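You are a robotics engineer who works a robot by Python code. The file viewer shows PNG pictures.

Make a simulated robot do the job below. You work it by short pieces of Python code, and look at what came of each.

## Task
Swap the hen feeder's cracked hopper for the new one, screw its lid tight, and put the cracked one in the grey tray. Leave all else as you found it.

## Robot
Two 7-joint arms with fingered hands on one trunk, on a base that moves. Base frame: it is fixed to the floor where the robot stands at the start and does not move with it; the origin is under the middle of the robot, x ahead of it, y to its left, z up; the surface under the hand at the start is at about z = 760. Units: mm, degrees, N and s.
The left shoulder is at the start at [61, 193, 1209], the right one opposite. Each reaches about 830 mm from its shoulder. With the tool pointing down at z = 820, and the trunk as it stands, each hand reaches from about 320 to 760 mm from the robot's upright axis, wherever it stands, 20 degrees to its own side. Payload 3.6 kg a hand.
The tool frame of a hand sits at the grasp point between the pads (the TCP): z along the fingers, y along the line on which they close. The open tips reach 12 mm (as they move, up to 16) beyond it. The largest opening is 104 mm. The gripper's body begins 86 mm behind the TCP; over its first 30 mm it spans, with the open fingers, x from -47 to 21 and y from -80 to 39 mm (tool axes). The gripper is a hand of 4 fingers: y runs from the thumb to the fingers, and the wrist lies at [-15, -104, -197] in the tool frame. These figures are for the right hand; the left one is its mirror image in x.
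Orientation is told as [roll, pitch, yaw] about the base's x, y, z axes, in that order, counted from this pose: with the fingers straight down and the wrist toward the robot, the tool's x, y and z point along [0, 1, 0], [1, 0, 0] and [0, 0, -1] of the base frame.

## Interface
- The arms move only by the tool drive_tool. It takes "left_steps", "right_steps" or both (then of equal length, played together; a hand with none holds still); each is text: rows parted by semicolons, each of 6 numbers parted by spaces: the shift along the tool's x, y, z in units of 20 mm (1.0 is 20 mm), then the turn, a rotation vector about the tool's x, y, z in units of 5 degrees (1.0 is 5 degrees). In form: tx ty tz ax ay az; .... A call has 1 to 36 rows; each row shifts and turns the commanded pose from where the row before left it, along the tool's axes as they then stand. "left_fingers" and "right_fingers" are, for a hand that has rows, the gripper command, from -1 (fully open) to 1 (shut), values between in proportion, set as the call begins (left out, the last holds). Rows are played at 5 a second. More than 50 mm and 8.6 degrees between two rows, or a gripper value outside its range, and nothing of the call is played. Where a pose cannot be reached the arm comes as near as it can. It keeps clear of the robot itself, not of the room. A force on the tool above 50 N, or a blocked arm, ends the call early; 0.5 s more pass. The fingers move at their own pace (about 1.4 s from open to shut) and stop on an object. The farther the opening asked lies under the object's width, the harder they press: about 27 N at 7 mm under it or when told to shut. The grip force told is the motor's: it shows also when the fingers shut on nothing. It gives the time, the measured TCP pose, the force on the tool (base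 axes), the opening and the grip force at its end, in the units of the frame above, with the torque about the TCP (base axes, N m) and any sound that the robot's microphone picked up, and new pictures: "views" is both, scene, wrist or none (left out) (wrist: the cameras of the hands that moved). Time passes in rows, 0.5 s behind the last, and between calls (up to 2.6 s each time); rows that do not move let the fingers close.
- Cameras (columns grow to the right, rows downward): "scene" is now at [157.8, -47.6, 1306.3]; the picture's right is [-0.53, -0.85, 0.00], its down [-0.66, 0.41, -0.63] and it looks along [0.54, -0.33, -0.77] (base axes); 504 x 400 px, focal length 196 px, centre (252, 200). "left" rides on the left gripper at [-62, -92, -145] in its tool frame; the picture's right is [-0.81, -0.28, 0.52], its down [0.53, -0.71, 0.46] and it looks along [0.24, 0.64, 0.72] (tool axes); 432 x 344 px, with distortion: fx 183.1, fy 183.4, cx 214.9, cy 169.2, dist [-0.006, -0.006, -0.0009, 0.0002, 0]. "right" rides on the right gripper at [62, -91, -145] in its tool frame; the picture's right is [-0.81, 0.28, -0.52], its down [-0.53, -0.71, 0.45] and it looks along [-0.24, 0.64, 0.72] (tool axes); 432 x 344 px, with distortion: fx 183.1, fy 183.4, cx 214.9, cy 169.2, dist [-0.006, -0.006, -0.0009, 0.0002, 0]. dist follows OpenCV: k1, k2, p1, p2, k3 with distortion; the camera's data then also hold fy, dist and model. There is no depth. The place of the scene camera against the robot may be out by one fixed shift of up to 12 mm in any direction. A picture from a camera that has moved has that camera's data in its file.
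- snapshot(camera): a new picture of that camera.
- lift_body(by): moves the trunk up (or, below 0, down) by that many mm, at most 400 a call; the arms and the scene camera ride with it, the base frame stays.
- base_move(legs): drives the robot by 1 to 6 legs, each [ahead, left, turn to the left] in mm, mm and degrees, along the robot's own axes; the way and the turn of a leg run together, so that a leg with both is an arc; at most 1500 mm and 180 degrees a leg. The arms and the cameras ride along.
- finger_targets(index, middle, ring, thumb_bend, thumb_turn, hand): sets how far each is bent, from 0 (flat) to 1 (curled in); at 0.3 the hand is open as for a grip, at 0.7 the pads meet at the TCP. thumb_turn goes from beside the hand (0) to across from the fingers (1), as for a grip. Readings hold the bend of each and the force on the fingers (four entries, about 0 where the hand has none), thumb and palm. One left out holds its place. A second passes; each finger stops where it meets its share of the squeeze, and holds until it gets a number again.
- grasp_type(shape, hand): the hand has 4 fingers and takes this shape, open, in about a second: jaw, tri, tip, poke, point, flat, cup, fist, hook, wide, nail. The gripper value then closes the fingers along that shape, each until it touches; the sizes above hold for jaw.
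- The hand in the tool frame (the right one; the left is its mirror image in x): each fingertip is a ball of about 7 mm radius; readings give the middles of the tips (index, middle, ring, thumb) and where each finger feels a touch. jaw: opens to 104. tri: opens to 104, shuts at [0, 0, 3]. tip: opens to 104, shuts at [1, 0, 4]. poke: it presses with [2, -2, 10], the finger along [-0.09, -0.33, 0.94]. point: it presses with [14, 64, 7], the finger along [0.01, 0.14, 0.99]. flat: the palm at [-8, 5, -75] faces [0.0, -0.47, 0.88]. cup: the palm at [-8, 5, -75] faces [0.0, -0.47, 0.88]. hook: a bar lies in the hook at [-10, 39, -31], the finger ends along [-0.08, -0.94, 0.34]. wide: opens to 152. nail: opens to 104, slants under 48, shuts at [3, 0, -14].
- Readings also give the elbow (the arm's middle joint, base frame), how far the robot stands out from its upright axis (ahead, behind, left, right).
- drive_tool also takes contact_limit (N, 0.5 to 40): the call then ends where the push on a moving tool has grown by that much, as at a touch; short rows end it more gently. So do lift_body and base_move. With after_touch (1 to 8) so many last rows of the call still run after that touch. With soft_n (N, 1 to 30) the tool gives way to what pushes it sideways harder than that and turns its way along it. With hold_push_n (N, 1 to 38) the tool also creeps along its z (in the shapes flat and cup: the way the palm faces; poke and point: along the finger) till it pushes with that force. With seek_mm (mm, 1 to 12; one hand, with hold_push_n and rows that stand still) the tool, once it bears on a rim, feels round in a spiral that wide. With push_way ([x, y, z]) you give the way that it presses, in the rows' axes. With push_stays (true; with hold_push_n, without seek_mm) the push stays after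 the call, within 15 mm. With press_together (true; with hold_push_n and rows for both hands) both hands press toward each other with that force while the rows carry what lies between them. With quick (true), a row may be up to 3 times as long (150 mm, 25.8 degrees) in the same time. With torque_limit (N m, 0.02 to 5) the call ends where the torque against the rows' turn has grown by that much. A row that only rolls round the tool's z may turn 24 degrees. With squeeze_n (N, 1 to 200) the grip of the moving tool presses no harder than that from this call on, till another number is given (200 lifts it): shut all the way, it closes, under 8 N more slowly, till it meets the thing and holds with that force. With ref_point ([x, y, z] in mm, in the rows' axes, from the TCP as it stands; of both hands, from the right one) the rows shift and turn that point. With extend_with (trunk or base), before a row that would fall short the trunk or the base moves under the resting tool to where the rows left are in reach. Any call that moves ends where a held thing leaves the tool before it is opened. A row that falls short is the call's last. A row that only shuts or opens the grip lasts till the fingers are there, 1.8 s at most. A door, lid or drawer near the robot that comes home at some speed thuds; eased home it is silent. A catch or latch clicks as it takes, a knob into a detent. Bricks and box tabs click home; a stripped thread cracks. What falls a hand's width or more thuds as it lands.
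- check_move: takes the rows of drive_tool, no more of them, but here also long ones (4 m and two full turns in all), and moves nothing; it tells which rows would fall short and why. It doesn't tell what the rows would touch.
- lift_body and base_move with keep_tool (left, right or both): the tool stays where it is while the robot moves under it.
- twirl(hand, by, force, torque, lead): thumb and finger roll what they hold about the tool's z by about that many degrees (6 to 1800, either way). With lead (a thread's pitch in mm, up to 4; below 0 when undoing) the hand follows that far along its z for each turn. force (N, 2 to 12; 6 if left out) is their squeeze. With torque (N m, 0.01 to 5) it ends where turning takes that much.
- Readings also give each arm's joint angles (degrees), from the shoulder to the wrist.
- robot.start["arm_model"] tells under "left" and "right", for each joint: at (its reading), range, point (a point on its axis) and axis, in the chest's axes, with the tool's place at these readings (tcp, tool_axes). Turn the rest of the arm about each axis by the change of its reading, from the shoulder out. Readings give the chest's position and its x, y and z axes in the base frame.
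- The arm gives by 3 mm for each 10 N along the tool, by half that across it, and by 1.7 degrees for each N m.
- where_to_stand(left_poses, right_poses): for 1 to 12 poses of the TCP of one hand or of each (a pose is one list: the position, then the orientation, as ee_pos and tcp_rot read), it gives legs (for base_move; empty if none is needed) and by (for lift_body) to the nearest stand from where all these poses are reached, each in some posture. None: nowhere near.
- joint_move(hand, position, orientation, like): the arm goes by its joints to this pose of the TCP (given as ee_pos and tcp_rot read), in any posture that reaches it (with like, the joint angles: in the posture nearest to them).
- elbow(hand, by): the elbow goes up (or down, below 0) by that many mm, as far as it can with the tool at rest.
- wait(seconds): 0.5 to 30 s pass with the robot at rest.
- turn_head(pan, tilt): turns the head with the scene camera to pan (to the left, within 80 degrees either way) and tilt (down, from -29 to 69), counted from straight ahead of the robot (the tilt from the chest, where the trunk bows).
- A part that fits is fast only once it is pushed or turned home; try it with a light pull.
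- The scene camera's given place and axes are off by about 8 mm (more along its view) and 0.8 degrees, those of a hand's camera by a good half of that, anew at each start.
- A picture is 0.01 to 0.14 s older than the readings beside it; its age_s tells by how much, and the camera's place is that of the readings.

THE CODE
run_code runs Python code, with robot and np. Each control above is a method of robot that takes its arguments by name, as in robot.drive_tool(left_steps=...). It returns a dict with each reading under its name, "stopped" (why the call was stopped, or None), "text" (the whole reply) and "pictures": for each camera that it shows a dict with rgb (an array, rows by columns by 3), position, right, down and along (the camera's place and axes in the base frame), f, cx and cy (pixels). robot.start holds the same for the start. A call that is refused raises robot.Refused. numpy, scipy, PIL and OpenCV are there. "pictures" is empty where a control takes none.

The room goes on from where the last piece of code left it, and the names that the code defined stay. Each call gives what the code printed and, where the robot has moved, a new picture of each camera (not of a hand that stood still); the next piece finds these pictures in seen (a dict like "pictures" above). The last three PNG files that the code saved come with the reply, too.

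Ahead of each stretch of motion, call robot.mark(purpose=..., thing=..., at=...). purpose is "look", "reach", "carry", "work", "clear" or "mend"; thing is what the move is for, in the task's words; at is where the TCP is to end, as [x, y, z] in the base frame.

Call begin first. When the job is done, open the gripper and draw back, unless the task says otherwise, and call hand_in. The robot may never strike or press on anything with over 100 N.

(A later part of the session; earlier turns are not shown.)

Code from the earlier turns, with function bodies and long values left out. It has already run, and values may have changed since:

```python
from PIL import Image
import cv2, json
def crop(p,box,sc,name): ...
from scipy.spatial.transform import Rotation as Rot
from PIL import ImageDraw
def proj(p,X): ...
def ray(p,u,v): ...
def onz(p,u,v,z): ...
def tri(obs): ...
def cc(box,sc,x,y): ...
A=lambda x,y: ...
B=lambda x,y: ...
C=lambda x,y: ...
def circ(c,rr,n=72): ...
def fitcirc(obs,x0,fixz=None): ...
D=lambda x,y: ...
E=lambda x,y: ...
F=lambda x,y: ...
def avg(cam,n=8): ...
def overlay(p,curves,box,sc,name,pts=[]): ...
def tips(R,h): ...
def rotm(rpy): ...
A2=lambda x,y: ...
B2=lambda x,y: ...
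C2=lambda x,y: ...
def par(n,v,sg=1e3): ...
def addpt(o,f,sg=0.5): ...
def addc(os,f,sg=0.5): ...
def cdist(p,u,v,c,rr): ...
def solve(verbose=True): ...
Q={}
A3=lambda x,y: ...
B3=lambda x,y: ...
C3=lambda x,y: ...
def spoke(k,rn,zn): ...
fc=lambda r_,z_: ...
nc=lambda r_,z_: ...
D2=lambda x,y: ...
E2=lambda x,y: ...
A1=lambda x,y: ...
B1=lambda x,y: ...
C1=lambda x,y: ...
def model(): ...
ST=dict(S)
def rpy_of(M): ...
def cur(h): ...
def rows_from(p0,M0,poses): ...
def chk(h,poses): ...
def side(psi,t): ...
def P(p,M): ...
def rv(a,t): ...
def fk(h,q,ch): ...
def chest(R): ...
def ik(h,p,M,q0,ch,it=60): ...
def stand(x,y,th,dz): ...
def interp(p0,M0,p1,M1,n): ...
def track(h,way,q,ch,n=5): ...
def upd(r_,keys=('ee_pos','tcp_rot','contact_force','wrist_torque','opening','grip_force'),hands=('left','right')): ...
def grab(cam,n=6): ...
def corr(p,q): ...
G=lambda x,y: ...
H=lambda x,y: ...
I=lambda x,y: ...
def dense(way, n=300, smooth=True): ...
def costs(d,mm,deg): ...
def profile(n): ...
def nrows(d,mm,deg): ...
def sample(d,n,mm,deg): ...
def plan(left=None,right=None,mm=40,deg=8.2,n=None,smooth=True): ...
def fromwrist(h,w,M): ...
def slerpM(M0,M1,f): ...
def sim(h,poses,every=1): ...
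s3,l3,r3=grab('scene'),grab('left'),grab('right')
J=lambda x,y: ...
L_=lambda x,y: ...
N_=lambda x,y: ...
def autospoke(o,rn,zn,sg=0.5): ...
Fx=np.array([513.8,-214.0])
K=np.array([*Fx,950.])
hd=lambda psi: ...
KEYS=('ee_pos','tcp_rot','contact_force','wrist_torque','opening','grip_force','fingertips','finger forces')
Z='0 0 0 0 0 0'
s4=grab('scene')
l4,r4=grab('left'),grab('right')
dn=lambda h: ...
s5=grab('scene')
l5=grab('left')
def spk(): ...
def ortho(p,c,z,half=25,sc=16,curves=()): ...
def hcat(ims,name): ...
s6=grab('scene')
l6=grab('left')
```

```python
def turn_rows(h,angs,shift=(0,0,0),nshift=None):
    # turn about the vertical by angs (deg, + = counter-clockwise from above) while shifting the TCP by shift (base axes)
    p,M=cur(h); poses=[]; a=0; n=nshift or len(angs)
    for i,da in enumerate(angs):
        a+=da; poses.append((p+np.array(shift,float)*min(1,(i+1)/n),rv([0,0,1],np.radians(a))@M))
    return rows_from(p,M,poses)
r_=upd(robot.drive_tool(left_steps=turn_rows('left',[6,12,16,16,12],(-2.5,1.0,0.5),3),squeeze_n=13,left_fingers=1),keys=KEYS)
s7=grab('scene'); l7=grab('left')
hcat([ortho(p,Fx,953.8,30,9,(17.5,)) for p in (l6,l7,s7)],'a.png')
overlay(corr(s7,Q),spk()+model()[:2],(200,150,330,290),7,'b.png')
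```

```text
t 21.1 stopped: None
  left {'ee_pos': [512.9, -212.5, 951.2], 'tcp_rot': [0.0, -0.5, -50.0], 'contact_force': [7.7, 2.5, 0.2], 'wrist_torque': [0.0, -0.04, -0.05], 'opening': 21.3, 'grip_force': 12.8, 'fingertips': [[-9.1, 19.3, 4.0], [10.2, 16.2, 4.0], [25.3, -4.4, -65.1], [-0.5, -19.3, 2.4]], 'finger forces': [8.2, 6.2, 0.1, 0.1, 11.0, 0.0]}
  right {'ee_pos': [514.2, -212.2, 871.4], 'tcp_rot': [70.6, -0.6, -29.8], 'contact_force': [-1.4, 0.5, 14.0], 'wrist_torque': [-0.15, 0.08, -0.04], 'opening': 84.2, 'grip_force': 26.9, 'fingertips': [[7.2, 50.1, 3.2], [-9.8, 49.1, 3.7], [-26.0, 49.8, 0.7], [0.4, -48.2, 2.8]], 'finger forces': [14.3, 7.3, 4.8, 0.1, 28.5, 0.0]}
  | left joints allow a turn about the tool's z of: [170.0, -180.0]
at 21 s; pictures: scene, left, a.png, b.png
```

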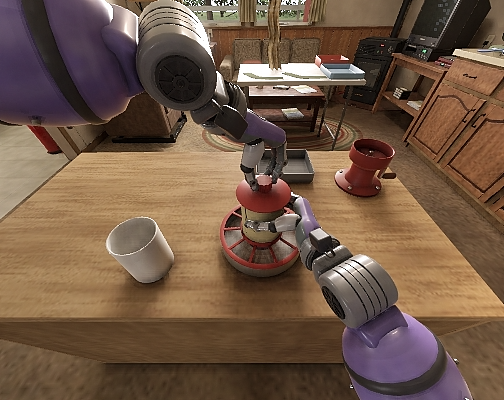

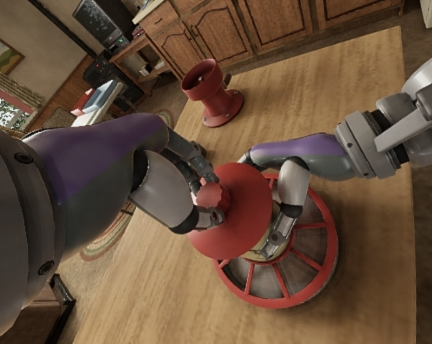

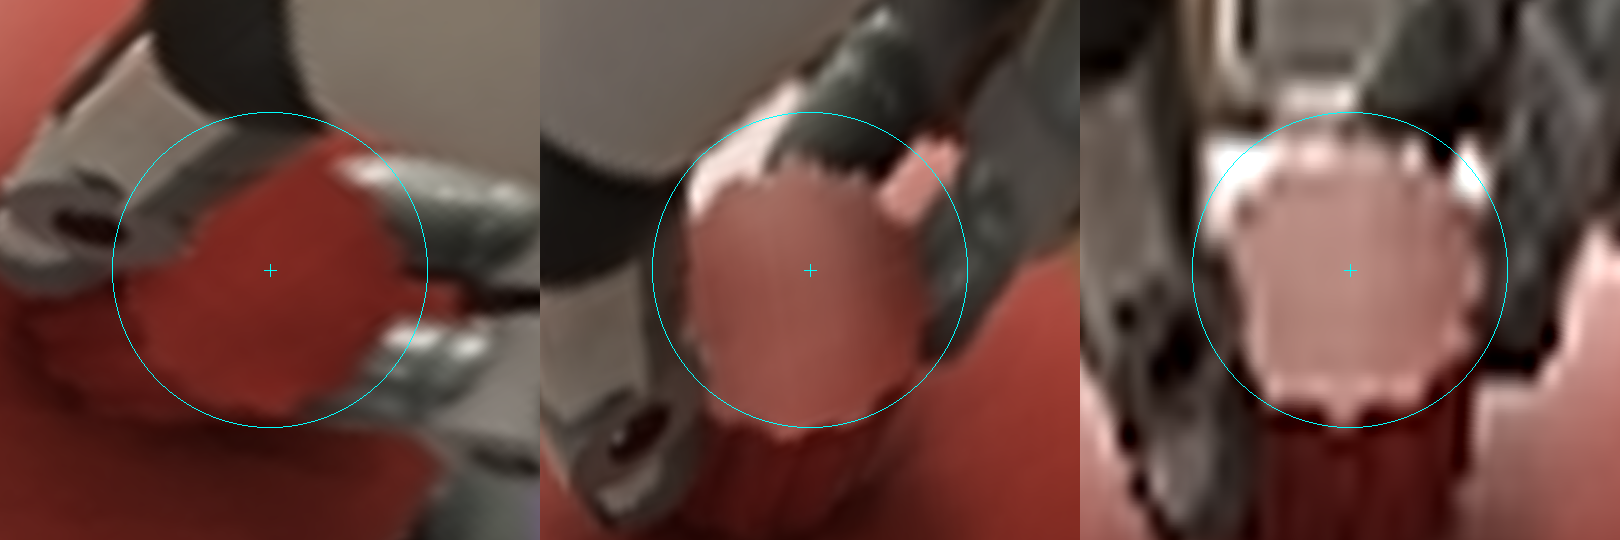

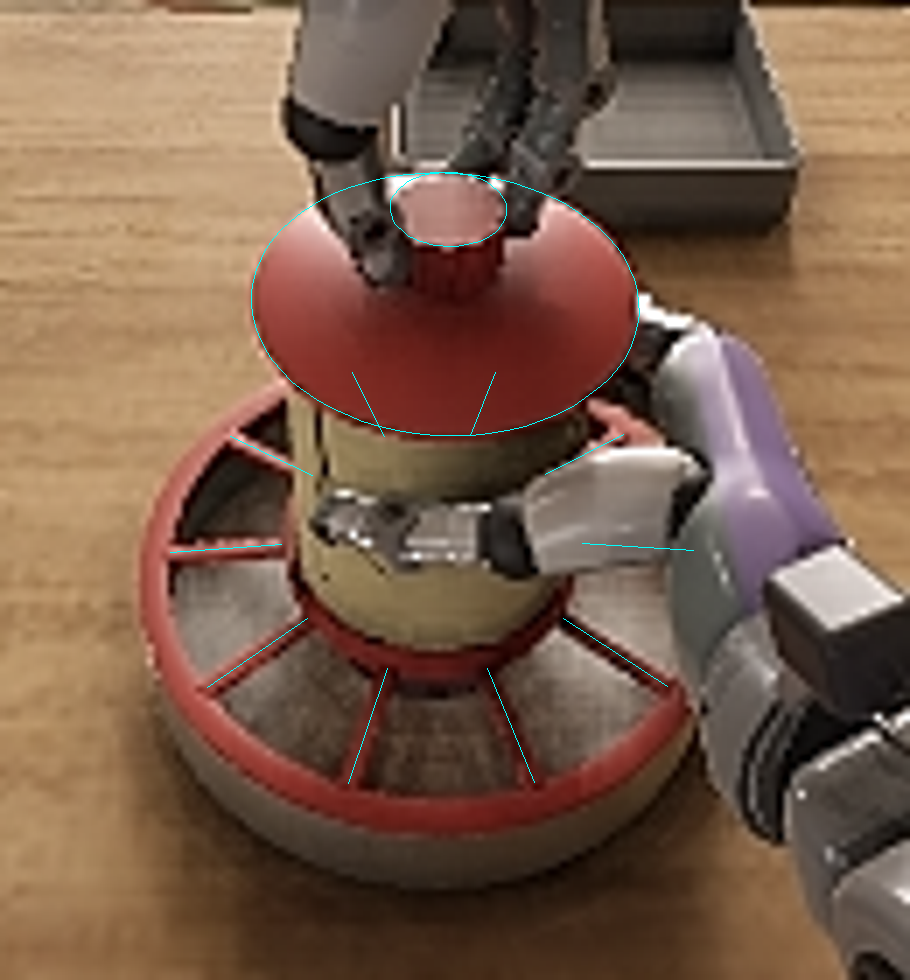

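```python
rows=turn_rows('left',[6,11]+[14]*10+[9,4],(2.0,0.6,0),2)
print(robot.check_move(left_steps=rows)['text'])
r_=upd(robot.drive_tool(left_steps=rows,hold_push_n=2.5,push_way=[0,0,-1]),keys=KEYS)
s8=grab('scene'); l8=grab('left'); r8=grab('right')
overlay(corr(s8,Q),spk()+model()[:2],(200,130,330,290),7,'a.png')
overlay(corr(r8,Q),spk()+model()[:2],(120,100,330,344),5,'b.png')
```

```text
every row is in reach
left fingertips at the last pose, as now bent (base frame): [[512.0, -191.0, 946.0], [497.0, -203.0, 946.0], [495.0, -229.0, 1015.0], [524.0, -229.0, 947.0]]
t 24.5 stopped: None
  left {'ee_pos': [511.5, -214.7, 951.5], 'tcp_rot': [0.2, -1.0, 119.9], 'contact_force': [-4.2, -3.8, -1.9], 'wrist_torque': [0.02, -0.04, -0.04], 'opening': 20.4, 'grip_force': 13.2, 'fingertips': [[-9.3, 18.0, 4.5], [9.2, 15.9, 4.2], [25.3, -4.4, -65.1], [0.7, -20.0, 3.0]], 'finger forces': [6.8, 4.9, 0.0, 0.1, 12.4, 0.0]}
  right {'ee_pos': [514.5, -212.5, 871.2], 'tcp_rot': [70.6, -0.7, -29.8], 'contact_force': [1.2, 1.9, 13.6], 'wrist_torque': [-0.12, 0.08, 0.02], 'opening': 84.3, 'grip_force': 26.9, 'fingertips': [[7.2, 50.1, 3.2], [-9.8, 49.1, 3.7], [-26.0, 49.8, 0.7], [2.1, -47.2, 2.5]], 'finger forces': [14.7, 7.9, 5.0, 0.0, 27.7, 0.1]}
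  | left joints allow a turn about the tool's z of: [330.0, -10.0]
at 24 s; pictures: scene, left, a.png, b.png
```

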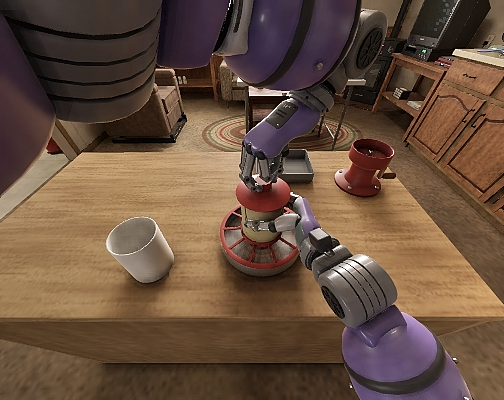

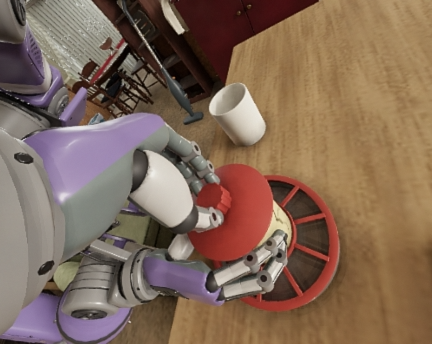

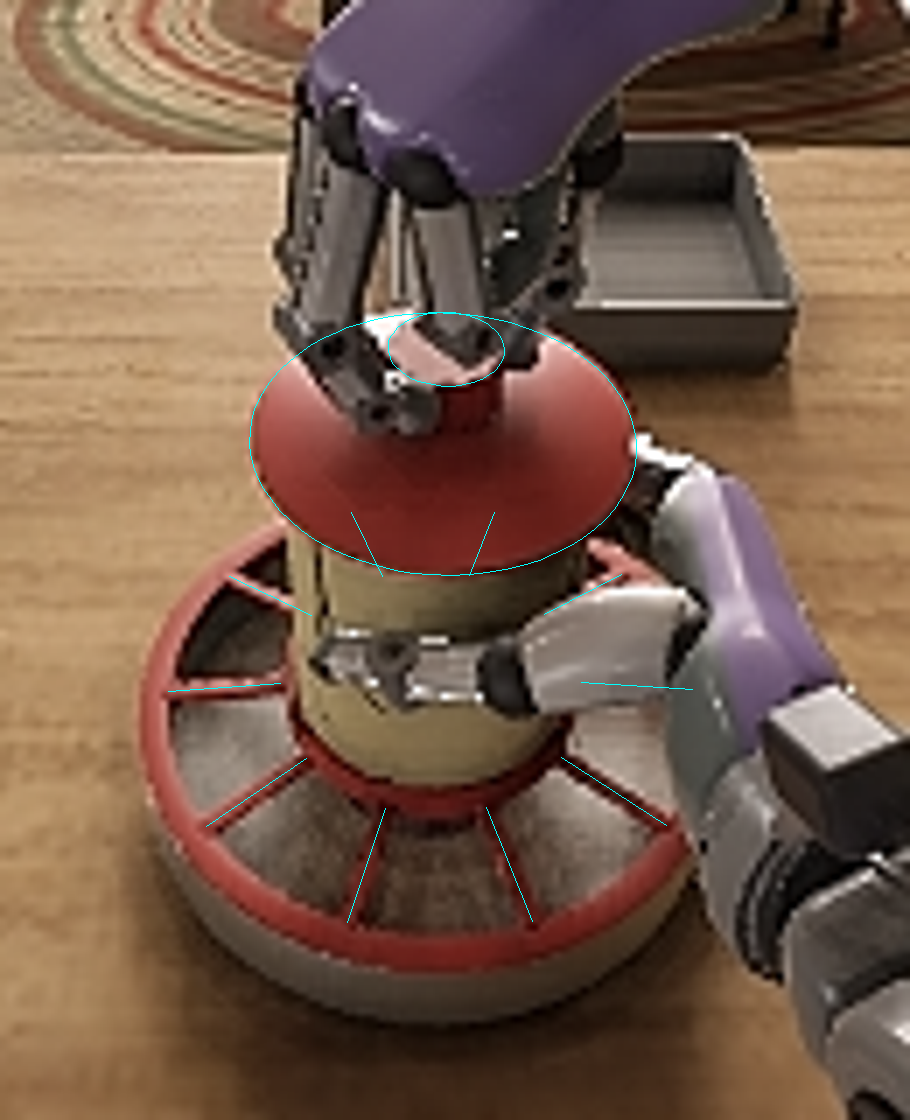

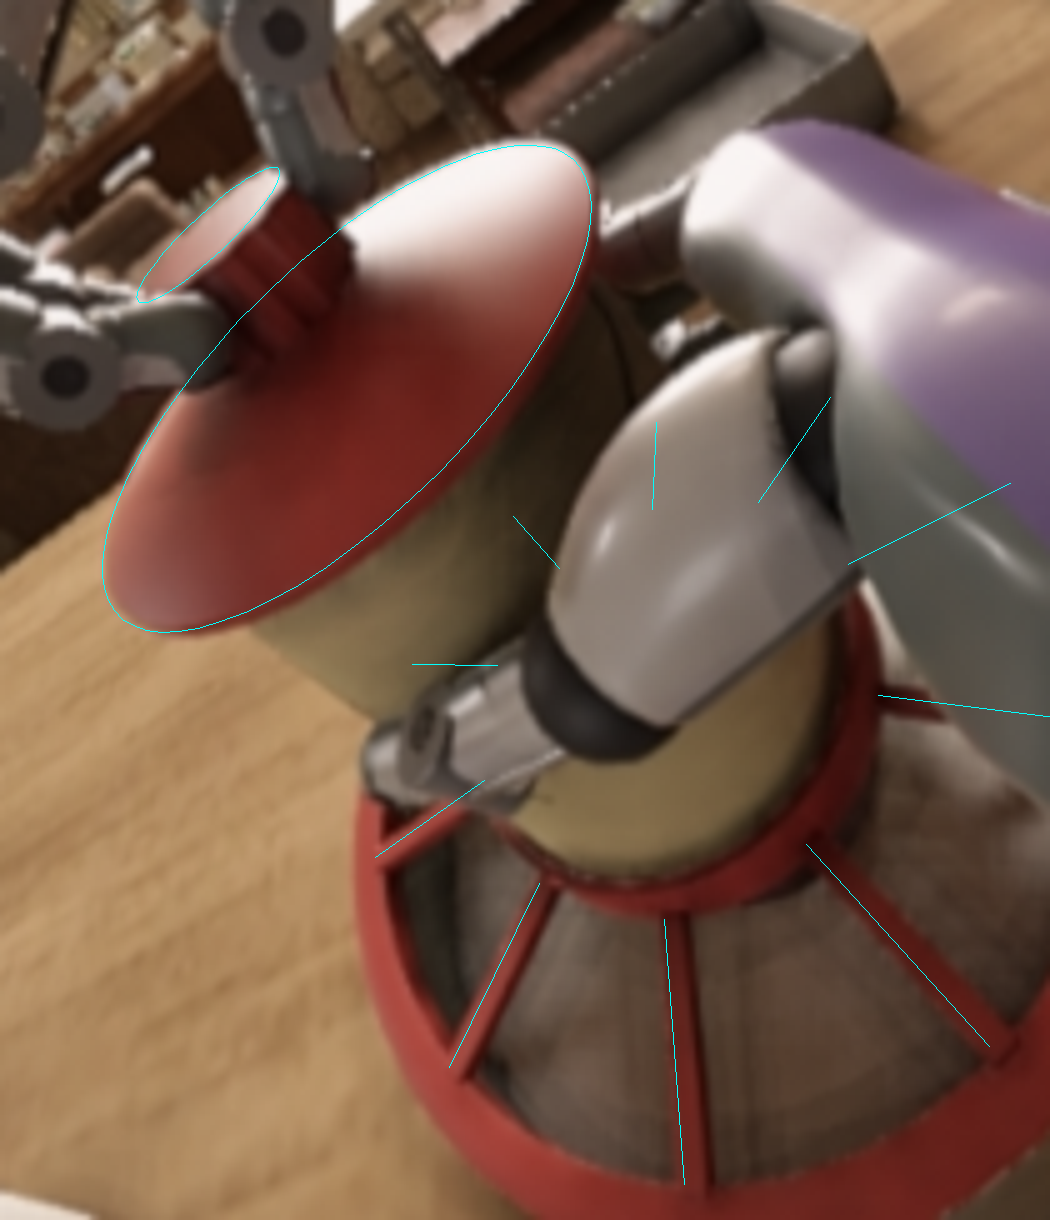

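```python
def roll(angs): return ';'.join('0 0 0 0 0 %.3f'%(-a/5) for a in angs)
robot.mark(purpose='work',thing='unscrew the lid (new grip for the next turn)',at=list(K))
back=[0,-4,-14]+[-23]*10+[-18,-9]
print(sum(back))
r_=upd(robot.drive_tool(left_steps=roll(back),left_fingers=0.0),keys=KEYS,hands=('left',))
r_=upd(robot.drive_tool(left_steps=Z,left_fingers=1,squeeze_n=13),keys=KEYS,hands=('left',))
fw=[6,12]+[16]*15+[11,5]
print(sum(fw))
if r_['stopped'] is None and np.linalg.norm(r_['left_contact_force'])<8:
    r_=upd(robot.drive_tool(left_steps=roll(fw),hold_push_n=2.5,push_way=[0,0,-1]),keys=KEYS)
s9=grab('scene'); l9=grab('left'); r9=grab('right')
overlay(corr(s9,Q),spk()+model()[:2],(200,110,330,290),6,'a.png')
overlay(corr(r9,Q),spk()+model()[:2],(80,60,330,344),4,'b.png')
```

```text
-275
t 30.7 stopped: None
  left {'ee_pos': [514.1, -211.7, 953.8], 'tcp_rot': [-1.2, -0.1, -155.1], 'contact_force': [-0.7, 0.6, -0.2], 'wrist_torque': [0.02, -0.05, -0.01], 'opening': 51.8, 'grip_force': 0.0, 'fingertips': [[-9.1, 33.0, 4.5], [9.0, 33.4, 3.6], [24.8, -7.5, -55.6], [0.4, -34.0, 3.0]], 'finger forces': [0.0, 0.1, 0.0, 0.1, 0.0, 0.0]}
  | left joints allow a turn about the tool's z of: [50.0, -280.0]
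t 32.6 stopped: None
  left {'ee_pos': [513.7, -211.9, 953.4], 'tcp_rot': [-1.2, -0.1, -155.1], 'contact_force': [-0.9, -0.2, -0.4], 'wrist_torque': [-0.02, 0.02, -0.04], 'opening': 25.9, 'grip_force': 9.5, 'fingertips': [[-9.3, 19.5, 3.6], [8.5, 20.5, 3.6], [25.2, -6.9, -59.9], [-0.8, -18.9, 3.0]], 'finger forces': [4.2, 4.3, 0.1, 0.0, 7.4, 0.1]}
  | left joints allow a turn about the tool's z of: [50.0, -280.0]
274
t 36.8 stopped: None
  left {'ee_pos': [514.9, -211.9, 956.4], 'tcp_rot': [-0.5, -1.2, 119.0], 'contact_force': [2.3, -3.1, -2.5], 'wrist_torque': [-0.04, -0.03, -0.03], 'opening': 23.8, 'grip_force': 12.7, 'fingertips': [[-10.4, 16.9, 4.2], [7.9, 19.1, 3.5], [24.9, -4.1, -64.9], [1.0, -19.7, 2.6]], 'finger forces': [5.0, 6.0, 0.1, 0.0, 12.8, 0.0]}
  right {'ee_pos': [514.6, -211.1, 872.2], 'tcp_rot': [70.7, -0.9, -29.9], 'contact_force': [-0.4, 1.0, 14.0], 'wrist_torque': [-0.15, -0.02, -0.05], 'opening': 85.7, 'grip_force': 27.2, 'fingertips': [[8.0, 50.2, 3.8], [-9.9, 49.5, 5.2], [-26.5, 48.7, 1.1], [2.5, -46.8, 2.7]], 'finger forces': [13.5, 8.4, 4.4, 0.0, 27.5, 0.0]}
  | left joints allow a turn about the tool's z of: [320.0, -10.0]
at 37 s; pictures: scene, left, a.png, b.png
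```

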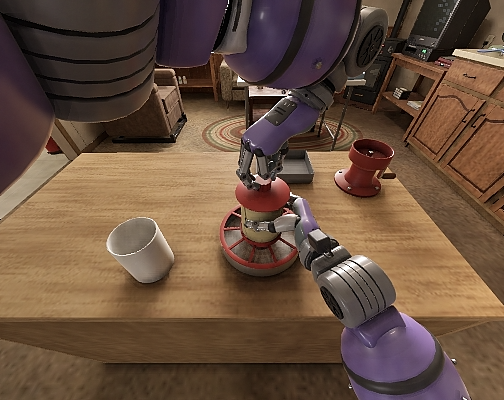

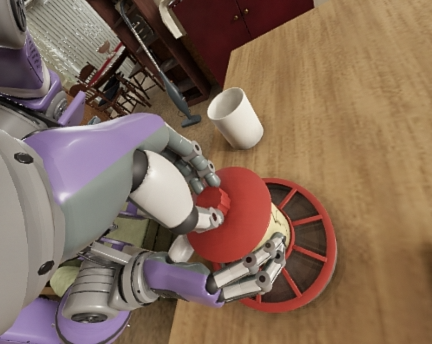

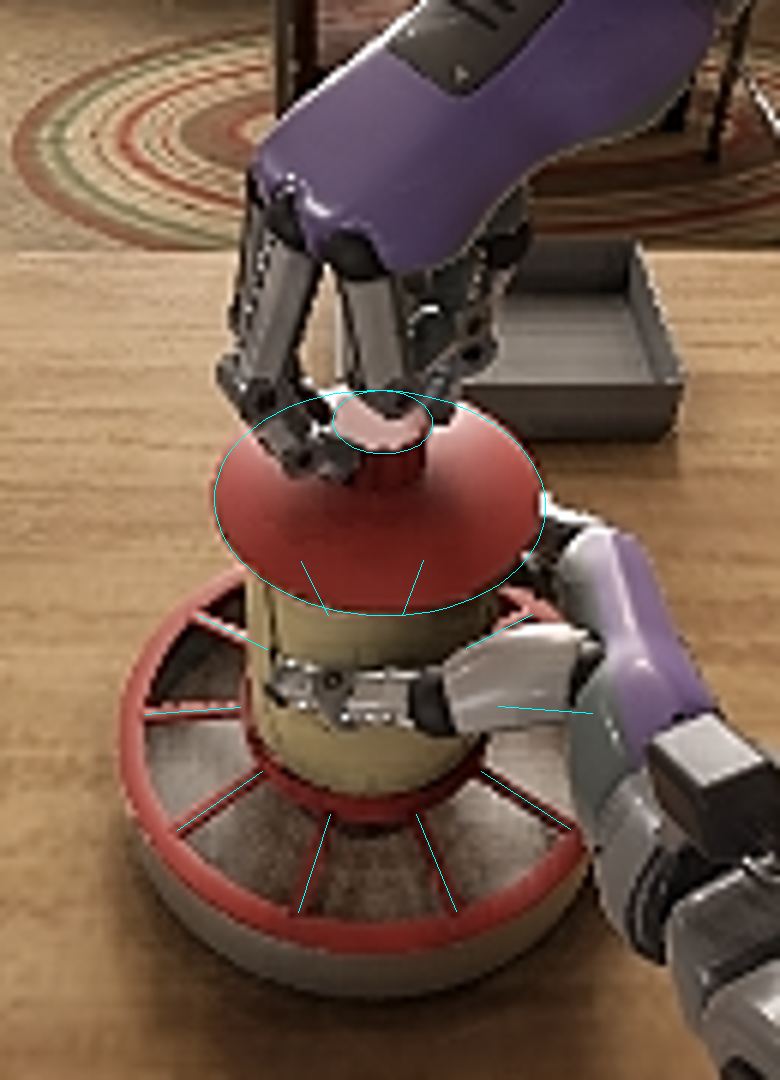

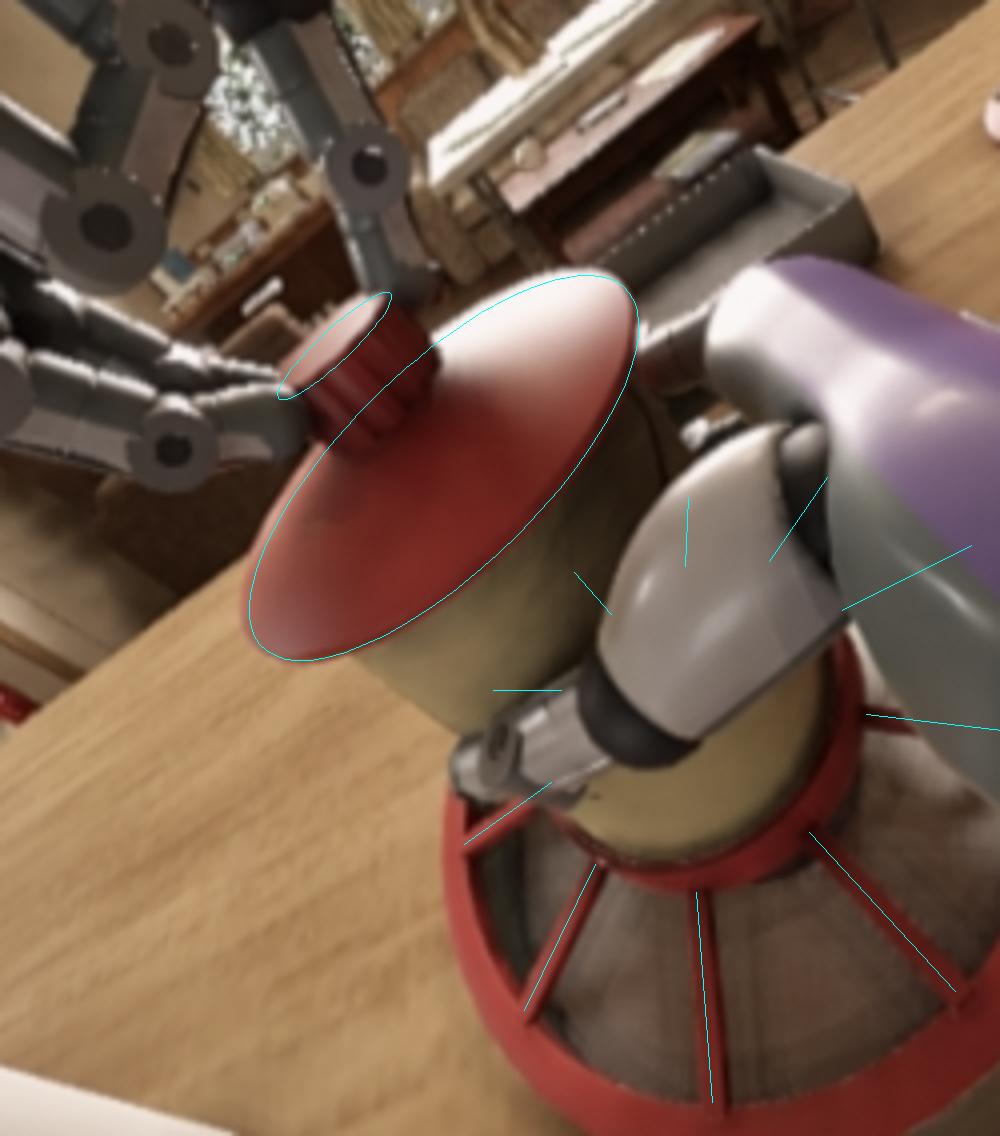

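```python
def level_rows(h,angs,dz=0,dxy=(0,0),start=1,n=4,level=0.7):
    # open-handed wind-back about the vertical; the shift and levelling are put in the rows from 'start' on (small turns only)
    p,M=cur(h); poses=[]; a=0
    ax=np.cross(M[:,2],[0,0,-1.])*level
    for i,da in enumerate(angs):
        a+=da; f=min(1,max(0,(i+1-start)/n))
        poses.append((p+np.array([*dxy,dz])*f,rv([0,0,1],np.radians(a))@Rot.from_rotvec(ax*f).as_matrix()@M))
    return rows_from(p,M,poses)
back=[0,-7,-18]+[-23]*10+[-14,-6]
rows=level_rows('left',back,dz=-4.5,dxy=(0,-1.0),start=1,n=1)
r_=upd(robot.drive_tool(left_steps=rows,left_fingers=0.0),keys=KEYS,hands=('left',))
r_=upd(robot.drive_tool(left_steps=Z,left_fingers=1,squeeze_n=15),keys=KEYS,hands=('left',))
if r_['stopped'] is None and np.linalg.norm(r_['left_contact_force'])<8:
    r_=upd(robot.drive_tool(left_steps=roll(fw),hold_push_n=2.0,push_way=[0,0,-1]),keys=KEYS)
s10=grab('scene'); l10=grab('left'); r10=grab('right')
overlay(corr(s10,Q),spk()+model()[:2],(200,110,330,290),6,'a.png')
overlay(corr(r10,Q),spk()+model()[:2],(80,60,330,344),4,'b.png')
```

```text
t 41.3 stopped: None
  left {'ee_pos': [513.5, -212.7, 952.9], 'tcp_rot': [0.3, -1.3, -156.1], 'contact_force': [0.9, -0.8, 0.1], 'wrist_torque': [0.01, -0.02, 0.01], 'opening': 51.6, 'grip_force': 0.1, 'fingertips': [[-8.5, 32.0, 3.9], [9.3, 32.9, 4.6], [24.9, -7.1, -55.8], [0.0, -34.2, 3.0]], 'finger forces': [0.0, 0.0, 0.0, 0.1, 0.0, 0.0]}
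  | left joints allow a turn about the tool's z of: [50.0, -290.0]
t 43.2 stopped: None
  left {'ee_pos': [513.5, -212.5, 952.7], 'tcp_rot': [-0.1, -1.1, -156.1], 'contact_force': [-1.4, -0.5, 0.5], 'wrist_torque': [0.0, 0.06, -0.02], 'opening': 24.4, 'grip_force': 10.4, 'fingertips': [[-9.1, 17.1, 4.0], [8.8, 19.1, 4.0], [25.2, -7.5, -59.4], [0.7, -20.4, 3.7]], 'finger forces': [4.0, 5.4, 0.0, 0.0, 9.2, 0.1]}
  | left joints allow a turn about the tool's z of: [50.0, -290.0]
t 47.4 stopped: None
  left {'ee_pos': [514.9, -212.6, 954.9], 'tcp_rot': [1.0, 0.1, 118.0], 'contact_force': [1.0, 0.7, -5.0], 'wrist_torque': [0.01, -0.03, -0.03], 'opening': 21.8, 'grip_force': 15.4, 'fingertips': [[-9.1, 16.3, 3.9], [9.1, 18.1, 3.6], [25.4, -4.9, -66.4], [0.7, -20.4, 3.7]], 'finger forces': [7.5, 7.2, 0.0, 0.1, 13.6, 0.1]}
  right {'ee_pos': [514.6, -211.0, 871.8], 'tcp_rot': [70.7, -0.9, -29.9], 'contact_force': [-0.6, 1.0, 13.4], 'wrist_torque': [-0.1, -0.01, -0.01], 'opening': 84.5, 'grip_force': 27.5, 'fingertips': [[8.0, 50.2, 3.8], [-10.8, 50.1, 3.1], [-25.7, 49.3, 0.9], [0.7, -46.3, 3.3]], 'finger forces': [13.9, 8.5, 5.0, 0.0, 28.4, 0.0]}
  | left joints allow a turn about the tool's z of: [330.0, -10.0]
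at 47 s; pictures: scene, a.png, b.png
```

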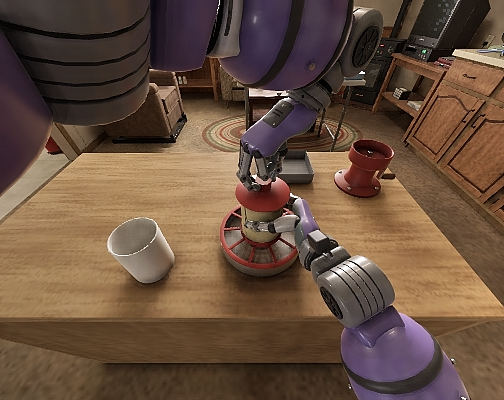

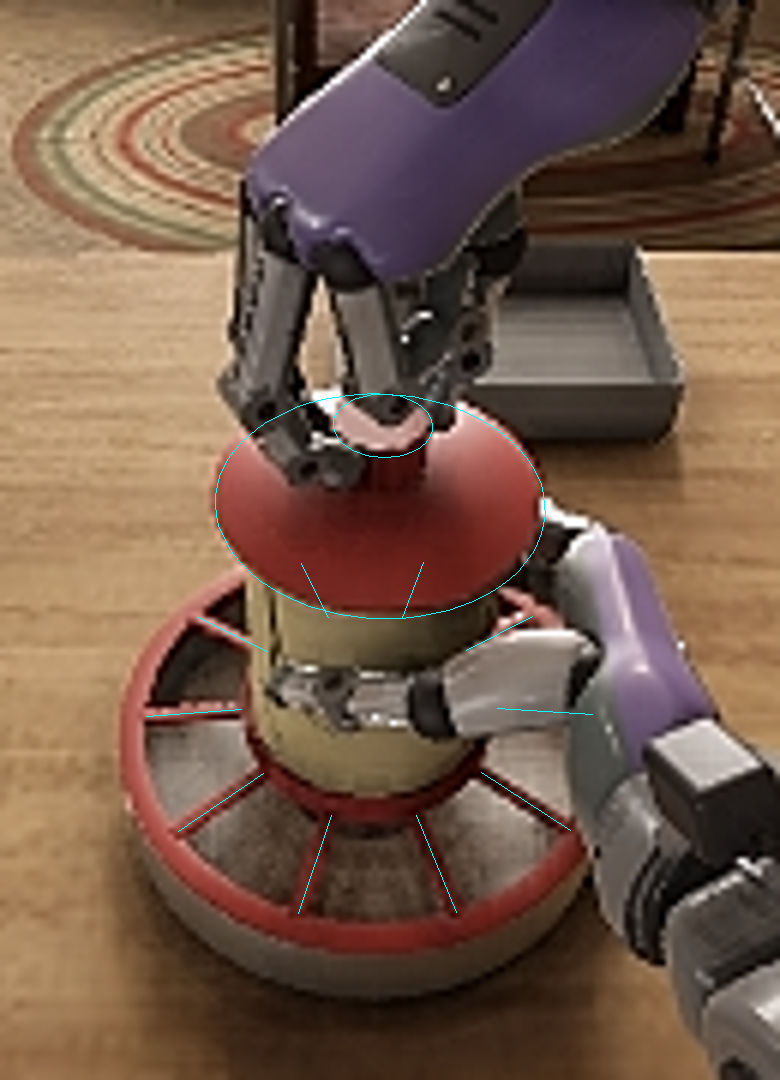

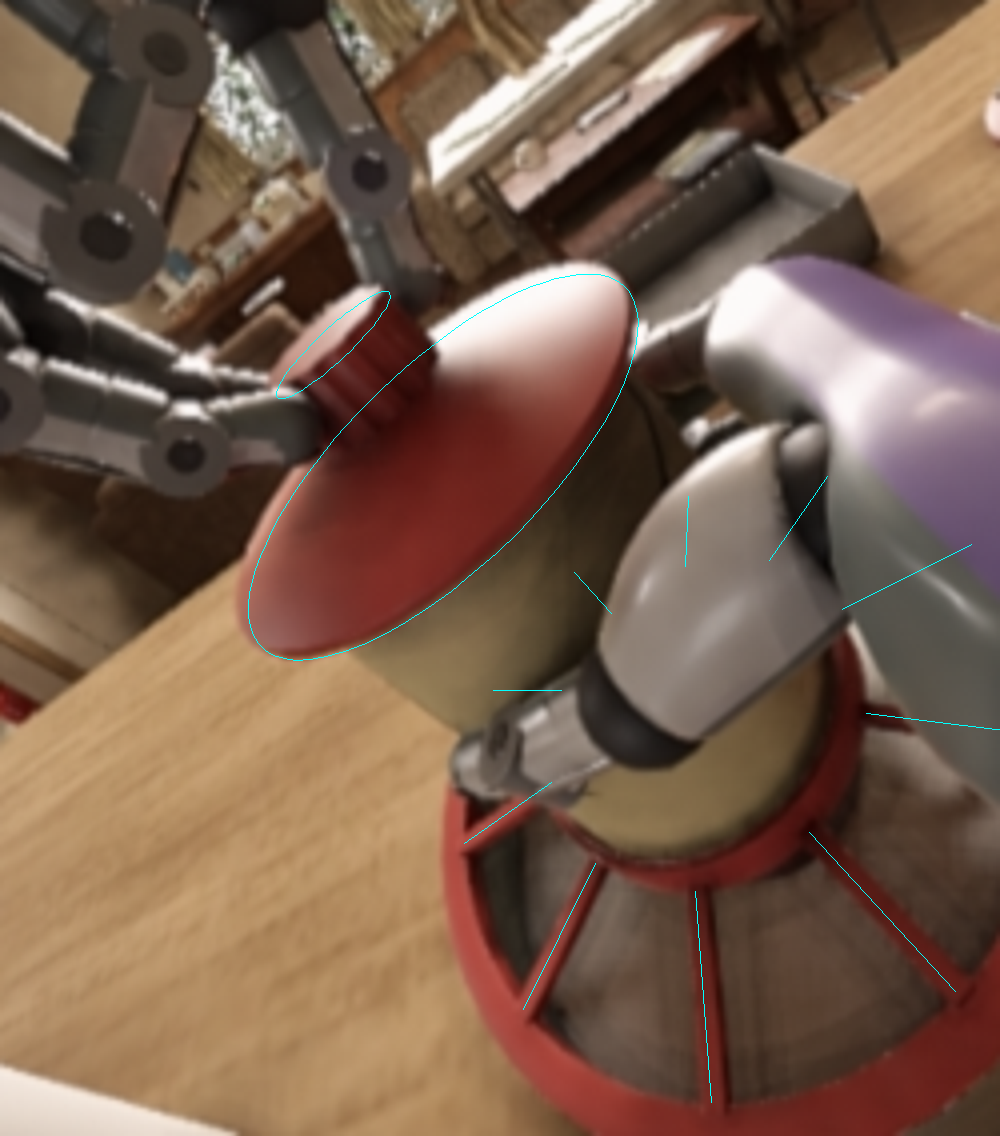

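```python
def tilt(h): 
    z=cur(h)[1][:,2]; return np.degrees(np.cross([0,0,-1.],z))[:2].round(2)
def windback(h,angs,shift=(0,0,0),tiltfix=(0,0),at=1):
    M=cur(h)[1]; out=[]
    for i,a in enumerate(angs):
        t=np.zeros(3); w=np.array([0,0,-a],float)
        if i==at: t=M.T@np.array(shift,float); w=w+M.T@np.array([*tiltfix,0.])
        out.append(' '.join('%.4f'%v for v in [*(t/20),*(w/5)]))
    return ';'.join(out)
print(tilt('left'))
r_=upd(robot.drive_tool(left_steps=windback('left',back,(0,0,-1.8),(0.6,-0.85)),left_fingers=0.0),keys=KEYS,hands=('left',)); print(tilt('left'))
r_=upd(robot.drive_tool(left_steps=Z,left_fingers=1,squeeze_n=15),keys=KEYS,hands=('left',))
if r_['stopped'] is None and np.linalg.norm(r_['left_contact_force'])<8:
    r_=upd(robot.drive_tool(left_steps=roll(fw),hold_push_n=2.0,push_way=[0,0,-1]),keys=KEYS); print(tilt('left'))
s11=grab('scene'); l11=grab('left'); r11=grab('right')
overlay(corr(s11,Q),spk()+model()[:2],(200,110,330,290),6,'a.png')
overlay(corr(r11,Q),spk()+model()[:2],(50,30,330,344),4,'b.png')
```

```text
[-0.56  0.84]
t 52.2 stopped: None
  left {'ee_pos': [513.0, -211.7, 954.5], 'tcp_rot': [0.0, -0.1, -157.3], 'contact_force': [0.8, 0.4, 0.1], 'wrist_torque': [0.02, -0.02, -0.02], 'opening': 50.9, 'grip_force': 0.0, 'fingertips': [[-8.5, 32.4, 4.2], [8.9, 32.4, 3.9], [25.0, -7.5, -56.0], [0.0, -33.7, 3.9]], 'finger forces': [0.1, 0.0, 0.0, 0.0, 0.0, 0.0]}
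  | left joints allow a turn about the tool's z of: [60.0, -290.0]
[-0.04  0.09]
t 54.1 stopped: None
  left {'ee_pos': [513.5, -212.5, 953.0], 'tcp_rot': [-0.2, -0.2, -157.2], 'contact_force': [-2.1, -1.4, 0.4], 'wrist_torque': [0.01, 0.01, 0.01], 'opening': 21.5, 'grip_force': 14.7, 'fingertips': [[-8.8, 16.7, 4.5], [7.8, 17.7, 3.6], [25.2, -6.6, -61.1], [-0.9, -20.0, 3.3]], 'finger forces': [7.2, 8.0, 0.0, 0.1, 12.7, 0.0]}
  | left joints allow a turn about the tool's z of: [60.0, -290.0]
t 58.3 stopped: None
  left {'ee_pos': [513.7, -212.4, 955.2], 'tcp_rot': [-0.2, -0.3, 116.9], 'contact_force': [-1.3, 1.1, -2.5], 'wrist_torque': [0.03, 0.01, -0.03], 'opening': 21.3, 'grip_force': 15.2, 'fingertips': [[-8.5, 16.2, 4.4], [7.8, 17.7, 3.6], [25.0, -3.8, -65.2], [-0.9, -20.0, 3.3]], 'finger forces': [7.1, 9.1, 0.1, 0.0, 13.2, 0.1]}
  right {'ee_pos': [513.4, -210.5, 871.5], 'tcp_rot': [70.6, -0.7, -29.8], 'contact_force': [-0.2, 0.5, 13.4], 'wrist_torque': [-0.1, 0.05, 0.0], 'opening': 86.4, 'grip_force': 26.9, 'fingertips': [[6.7, 52.4, 3.5], [-8.7, 50.2, 4.3], [-25.7, 49.3, 0.9], [0.9, -46.4, 4.1]], 'finger forces': [14.0, 8.6, 4.4, 0.0, 27.4, 0.1]}
  | left joints allow a turn about the tool's z of: [330.0, -10.0]
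[ 0.36 -0.04]
at 58 s; pictures: scene, a.png, b.png
```

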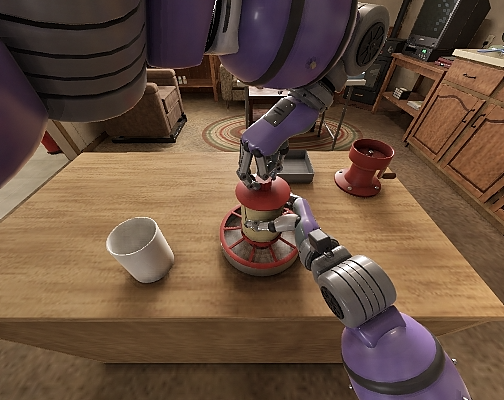

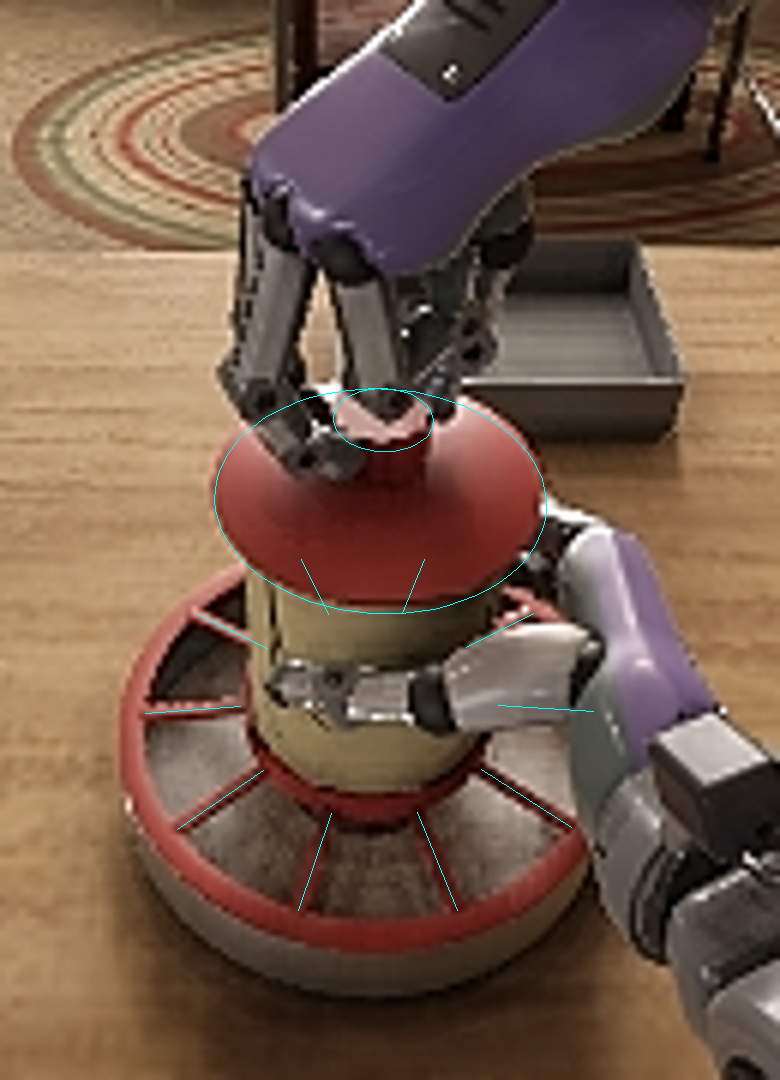

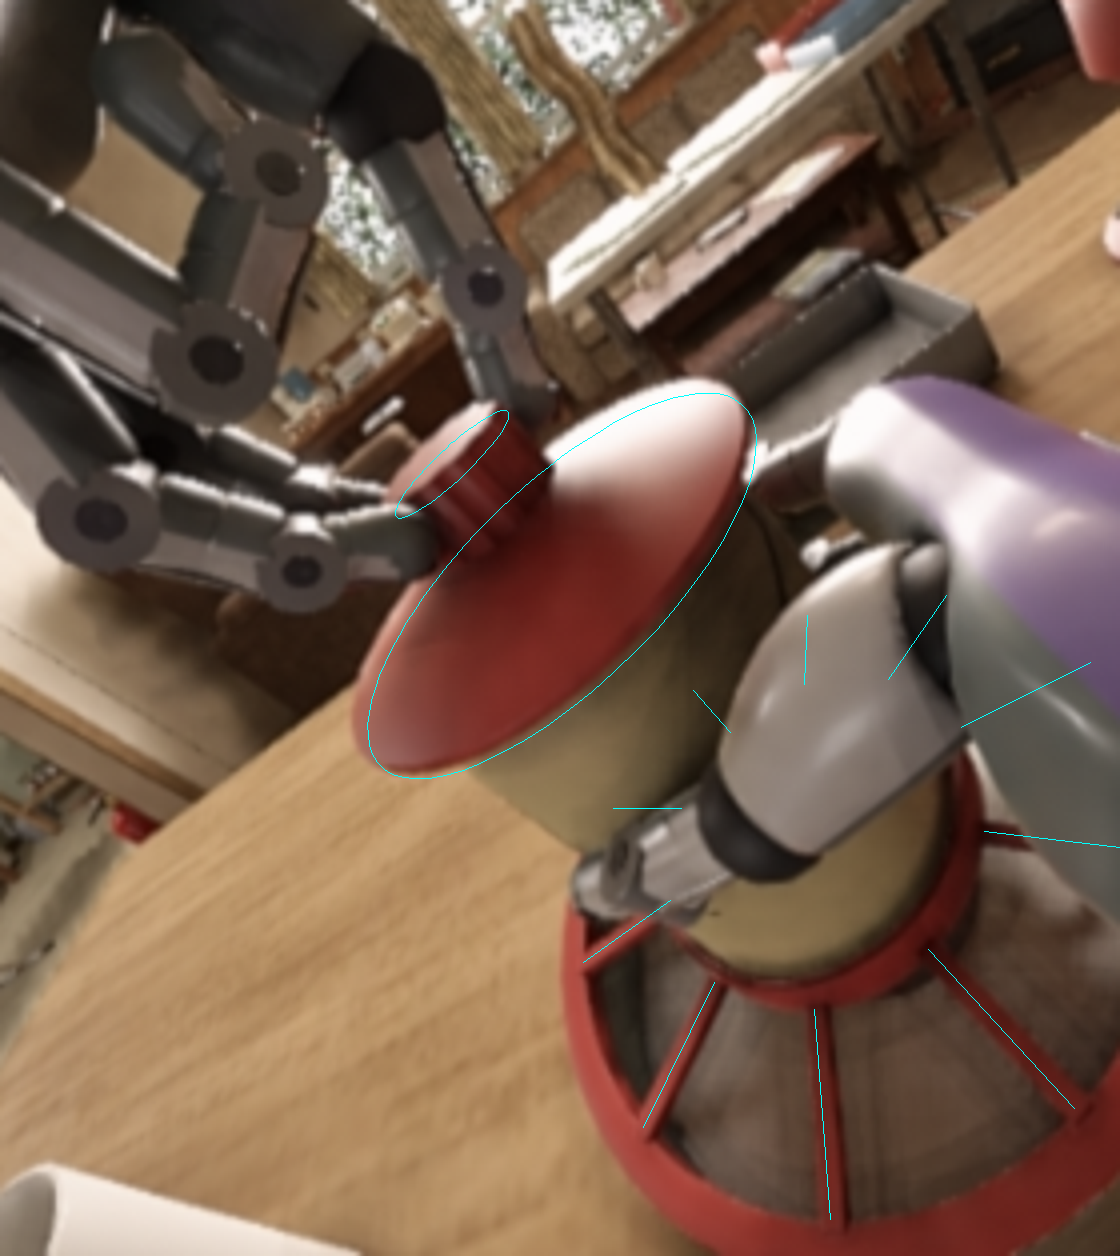

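```python
def stroke_off(dz=-1.0,pull=3.0,dxy=(0,0)):
    r_=upd(robot.drive_tool(left_steps=windback('left',back,(*dxy,dz)),left_fingers=0.0),keys=KEYS[:4],hands=('left',))
    r_=upd(robot.drive_tool(left_steps=Z,left_fingers=1,squeeze_n=15),keys=KEYS,hands=('left',))
    if r_['stopped'] is None and np.linalg.norm(r_['left_contact_force'])<8:
        r_=upd(robot.drive_tool(left_steps=roll([6,12]+[16]*15+[11,6]),hold_push_n=pull,push_way=[0,0,-1]),keys=KEYS); print(tilt('left'))
LID_ON=cur('left')
stroke_off(-1.2,3.0,(-0.3,0))
s12=grab('scene'); l12=grab('left'); r12=grab('right')
overlay(corr(s12,Q),spk()+model()[:2],(200,110,330,290),6,'a.png')
overlay(corr(r12,Q),spk()+model()[:2],(50,30,330,344),4,'b.png')
```

```text
t 62.8 stopped: None
  left {'ee_pos': [514.4, -213.5, 954.7], 'tcp_rot': [-0.2, -0.2, -158.1], 'contact_force': [-0.2, 0.0, -0.3], 'wrist_torque': [0.02, 0.02, -0.04]}
  | left joints allow a turn about the tool's z of: [50.0, -290.0]
t 64.7 stopped: None
  left {'ee_pos': [514.4, -213.4, 954.4], 'tcp_rot': [-0.4, 0.0, -157.9], 'contact_force': [-1.8, -1.1, -0.3], 'wrist_torque': [-0.02, 0.01, 0.07], 'opening': 23.2, 'grip_force': 10.6, 'fingertips': [[-9.5, 16.8, 4.1], [8.2, 18.8, 3.6], [23.9, -7.3, -60.3], [0.0, -20.6, 2.5]], 'finger forces': [5.3, 4.4, 0.0, 0.0, 8.7, 0.1]}
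  | left joints allow a turn about the tool's z of: [50.0, -290.0]
t 68.8 stopped: None
  left {'ee_pos': [514.2, -213.6, 956.8], 'tcp_rot': [-0.4, -0.2, 117.2], 'contact_force': [2.5, 3.6, -3.8], 'wrist_torque': [0.03, -0.03, -0.02], 'opening': 21.8, 'grip_force': 15.4, 'fingertips': [[-9.5, 16.8, 4.1], [9.0, 17.8, 4.1], [24.3, -4.1, -65.4], [-1.1, -20.3, 2.4]], 'finger forces': [9.1, 6.5, 0.1, 0.0, 12.4, 0.1]}
  right {'ee_pos': [513.7, -210.6, 871.2], 'tcp_rot': [70.8, -1.0, -29.8], 'contact_force': [-1.9, -1.2, 13.8], 'wrist_torque': [-0.08, -0.15, 0.01], 'opening': 87.0, 'grip_force': 26.4, 'fingertips': [[7.4, 52.7, 4.5], [-9.7, 50.4, 4.7], [-25.7, 49.3, 0.9], [2.7, -46.6, 4.2]], 'finger forces': [14.6, 8.2, 4.9, 0.1, 28.6, 0.0]}
  | left joints allow a turn about the tool's z of: [330.0, -10.0]
[ 0.36 -0.26]
at 69 s; pictures: scene, a.png, b.png
```

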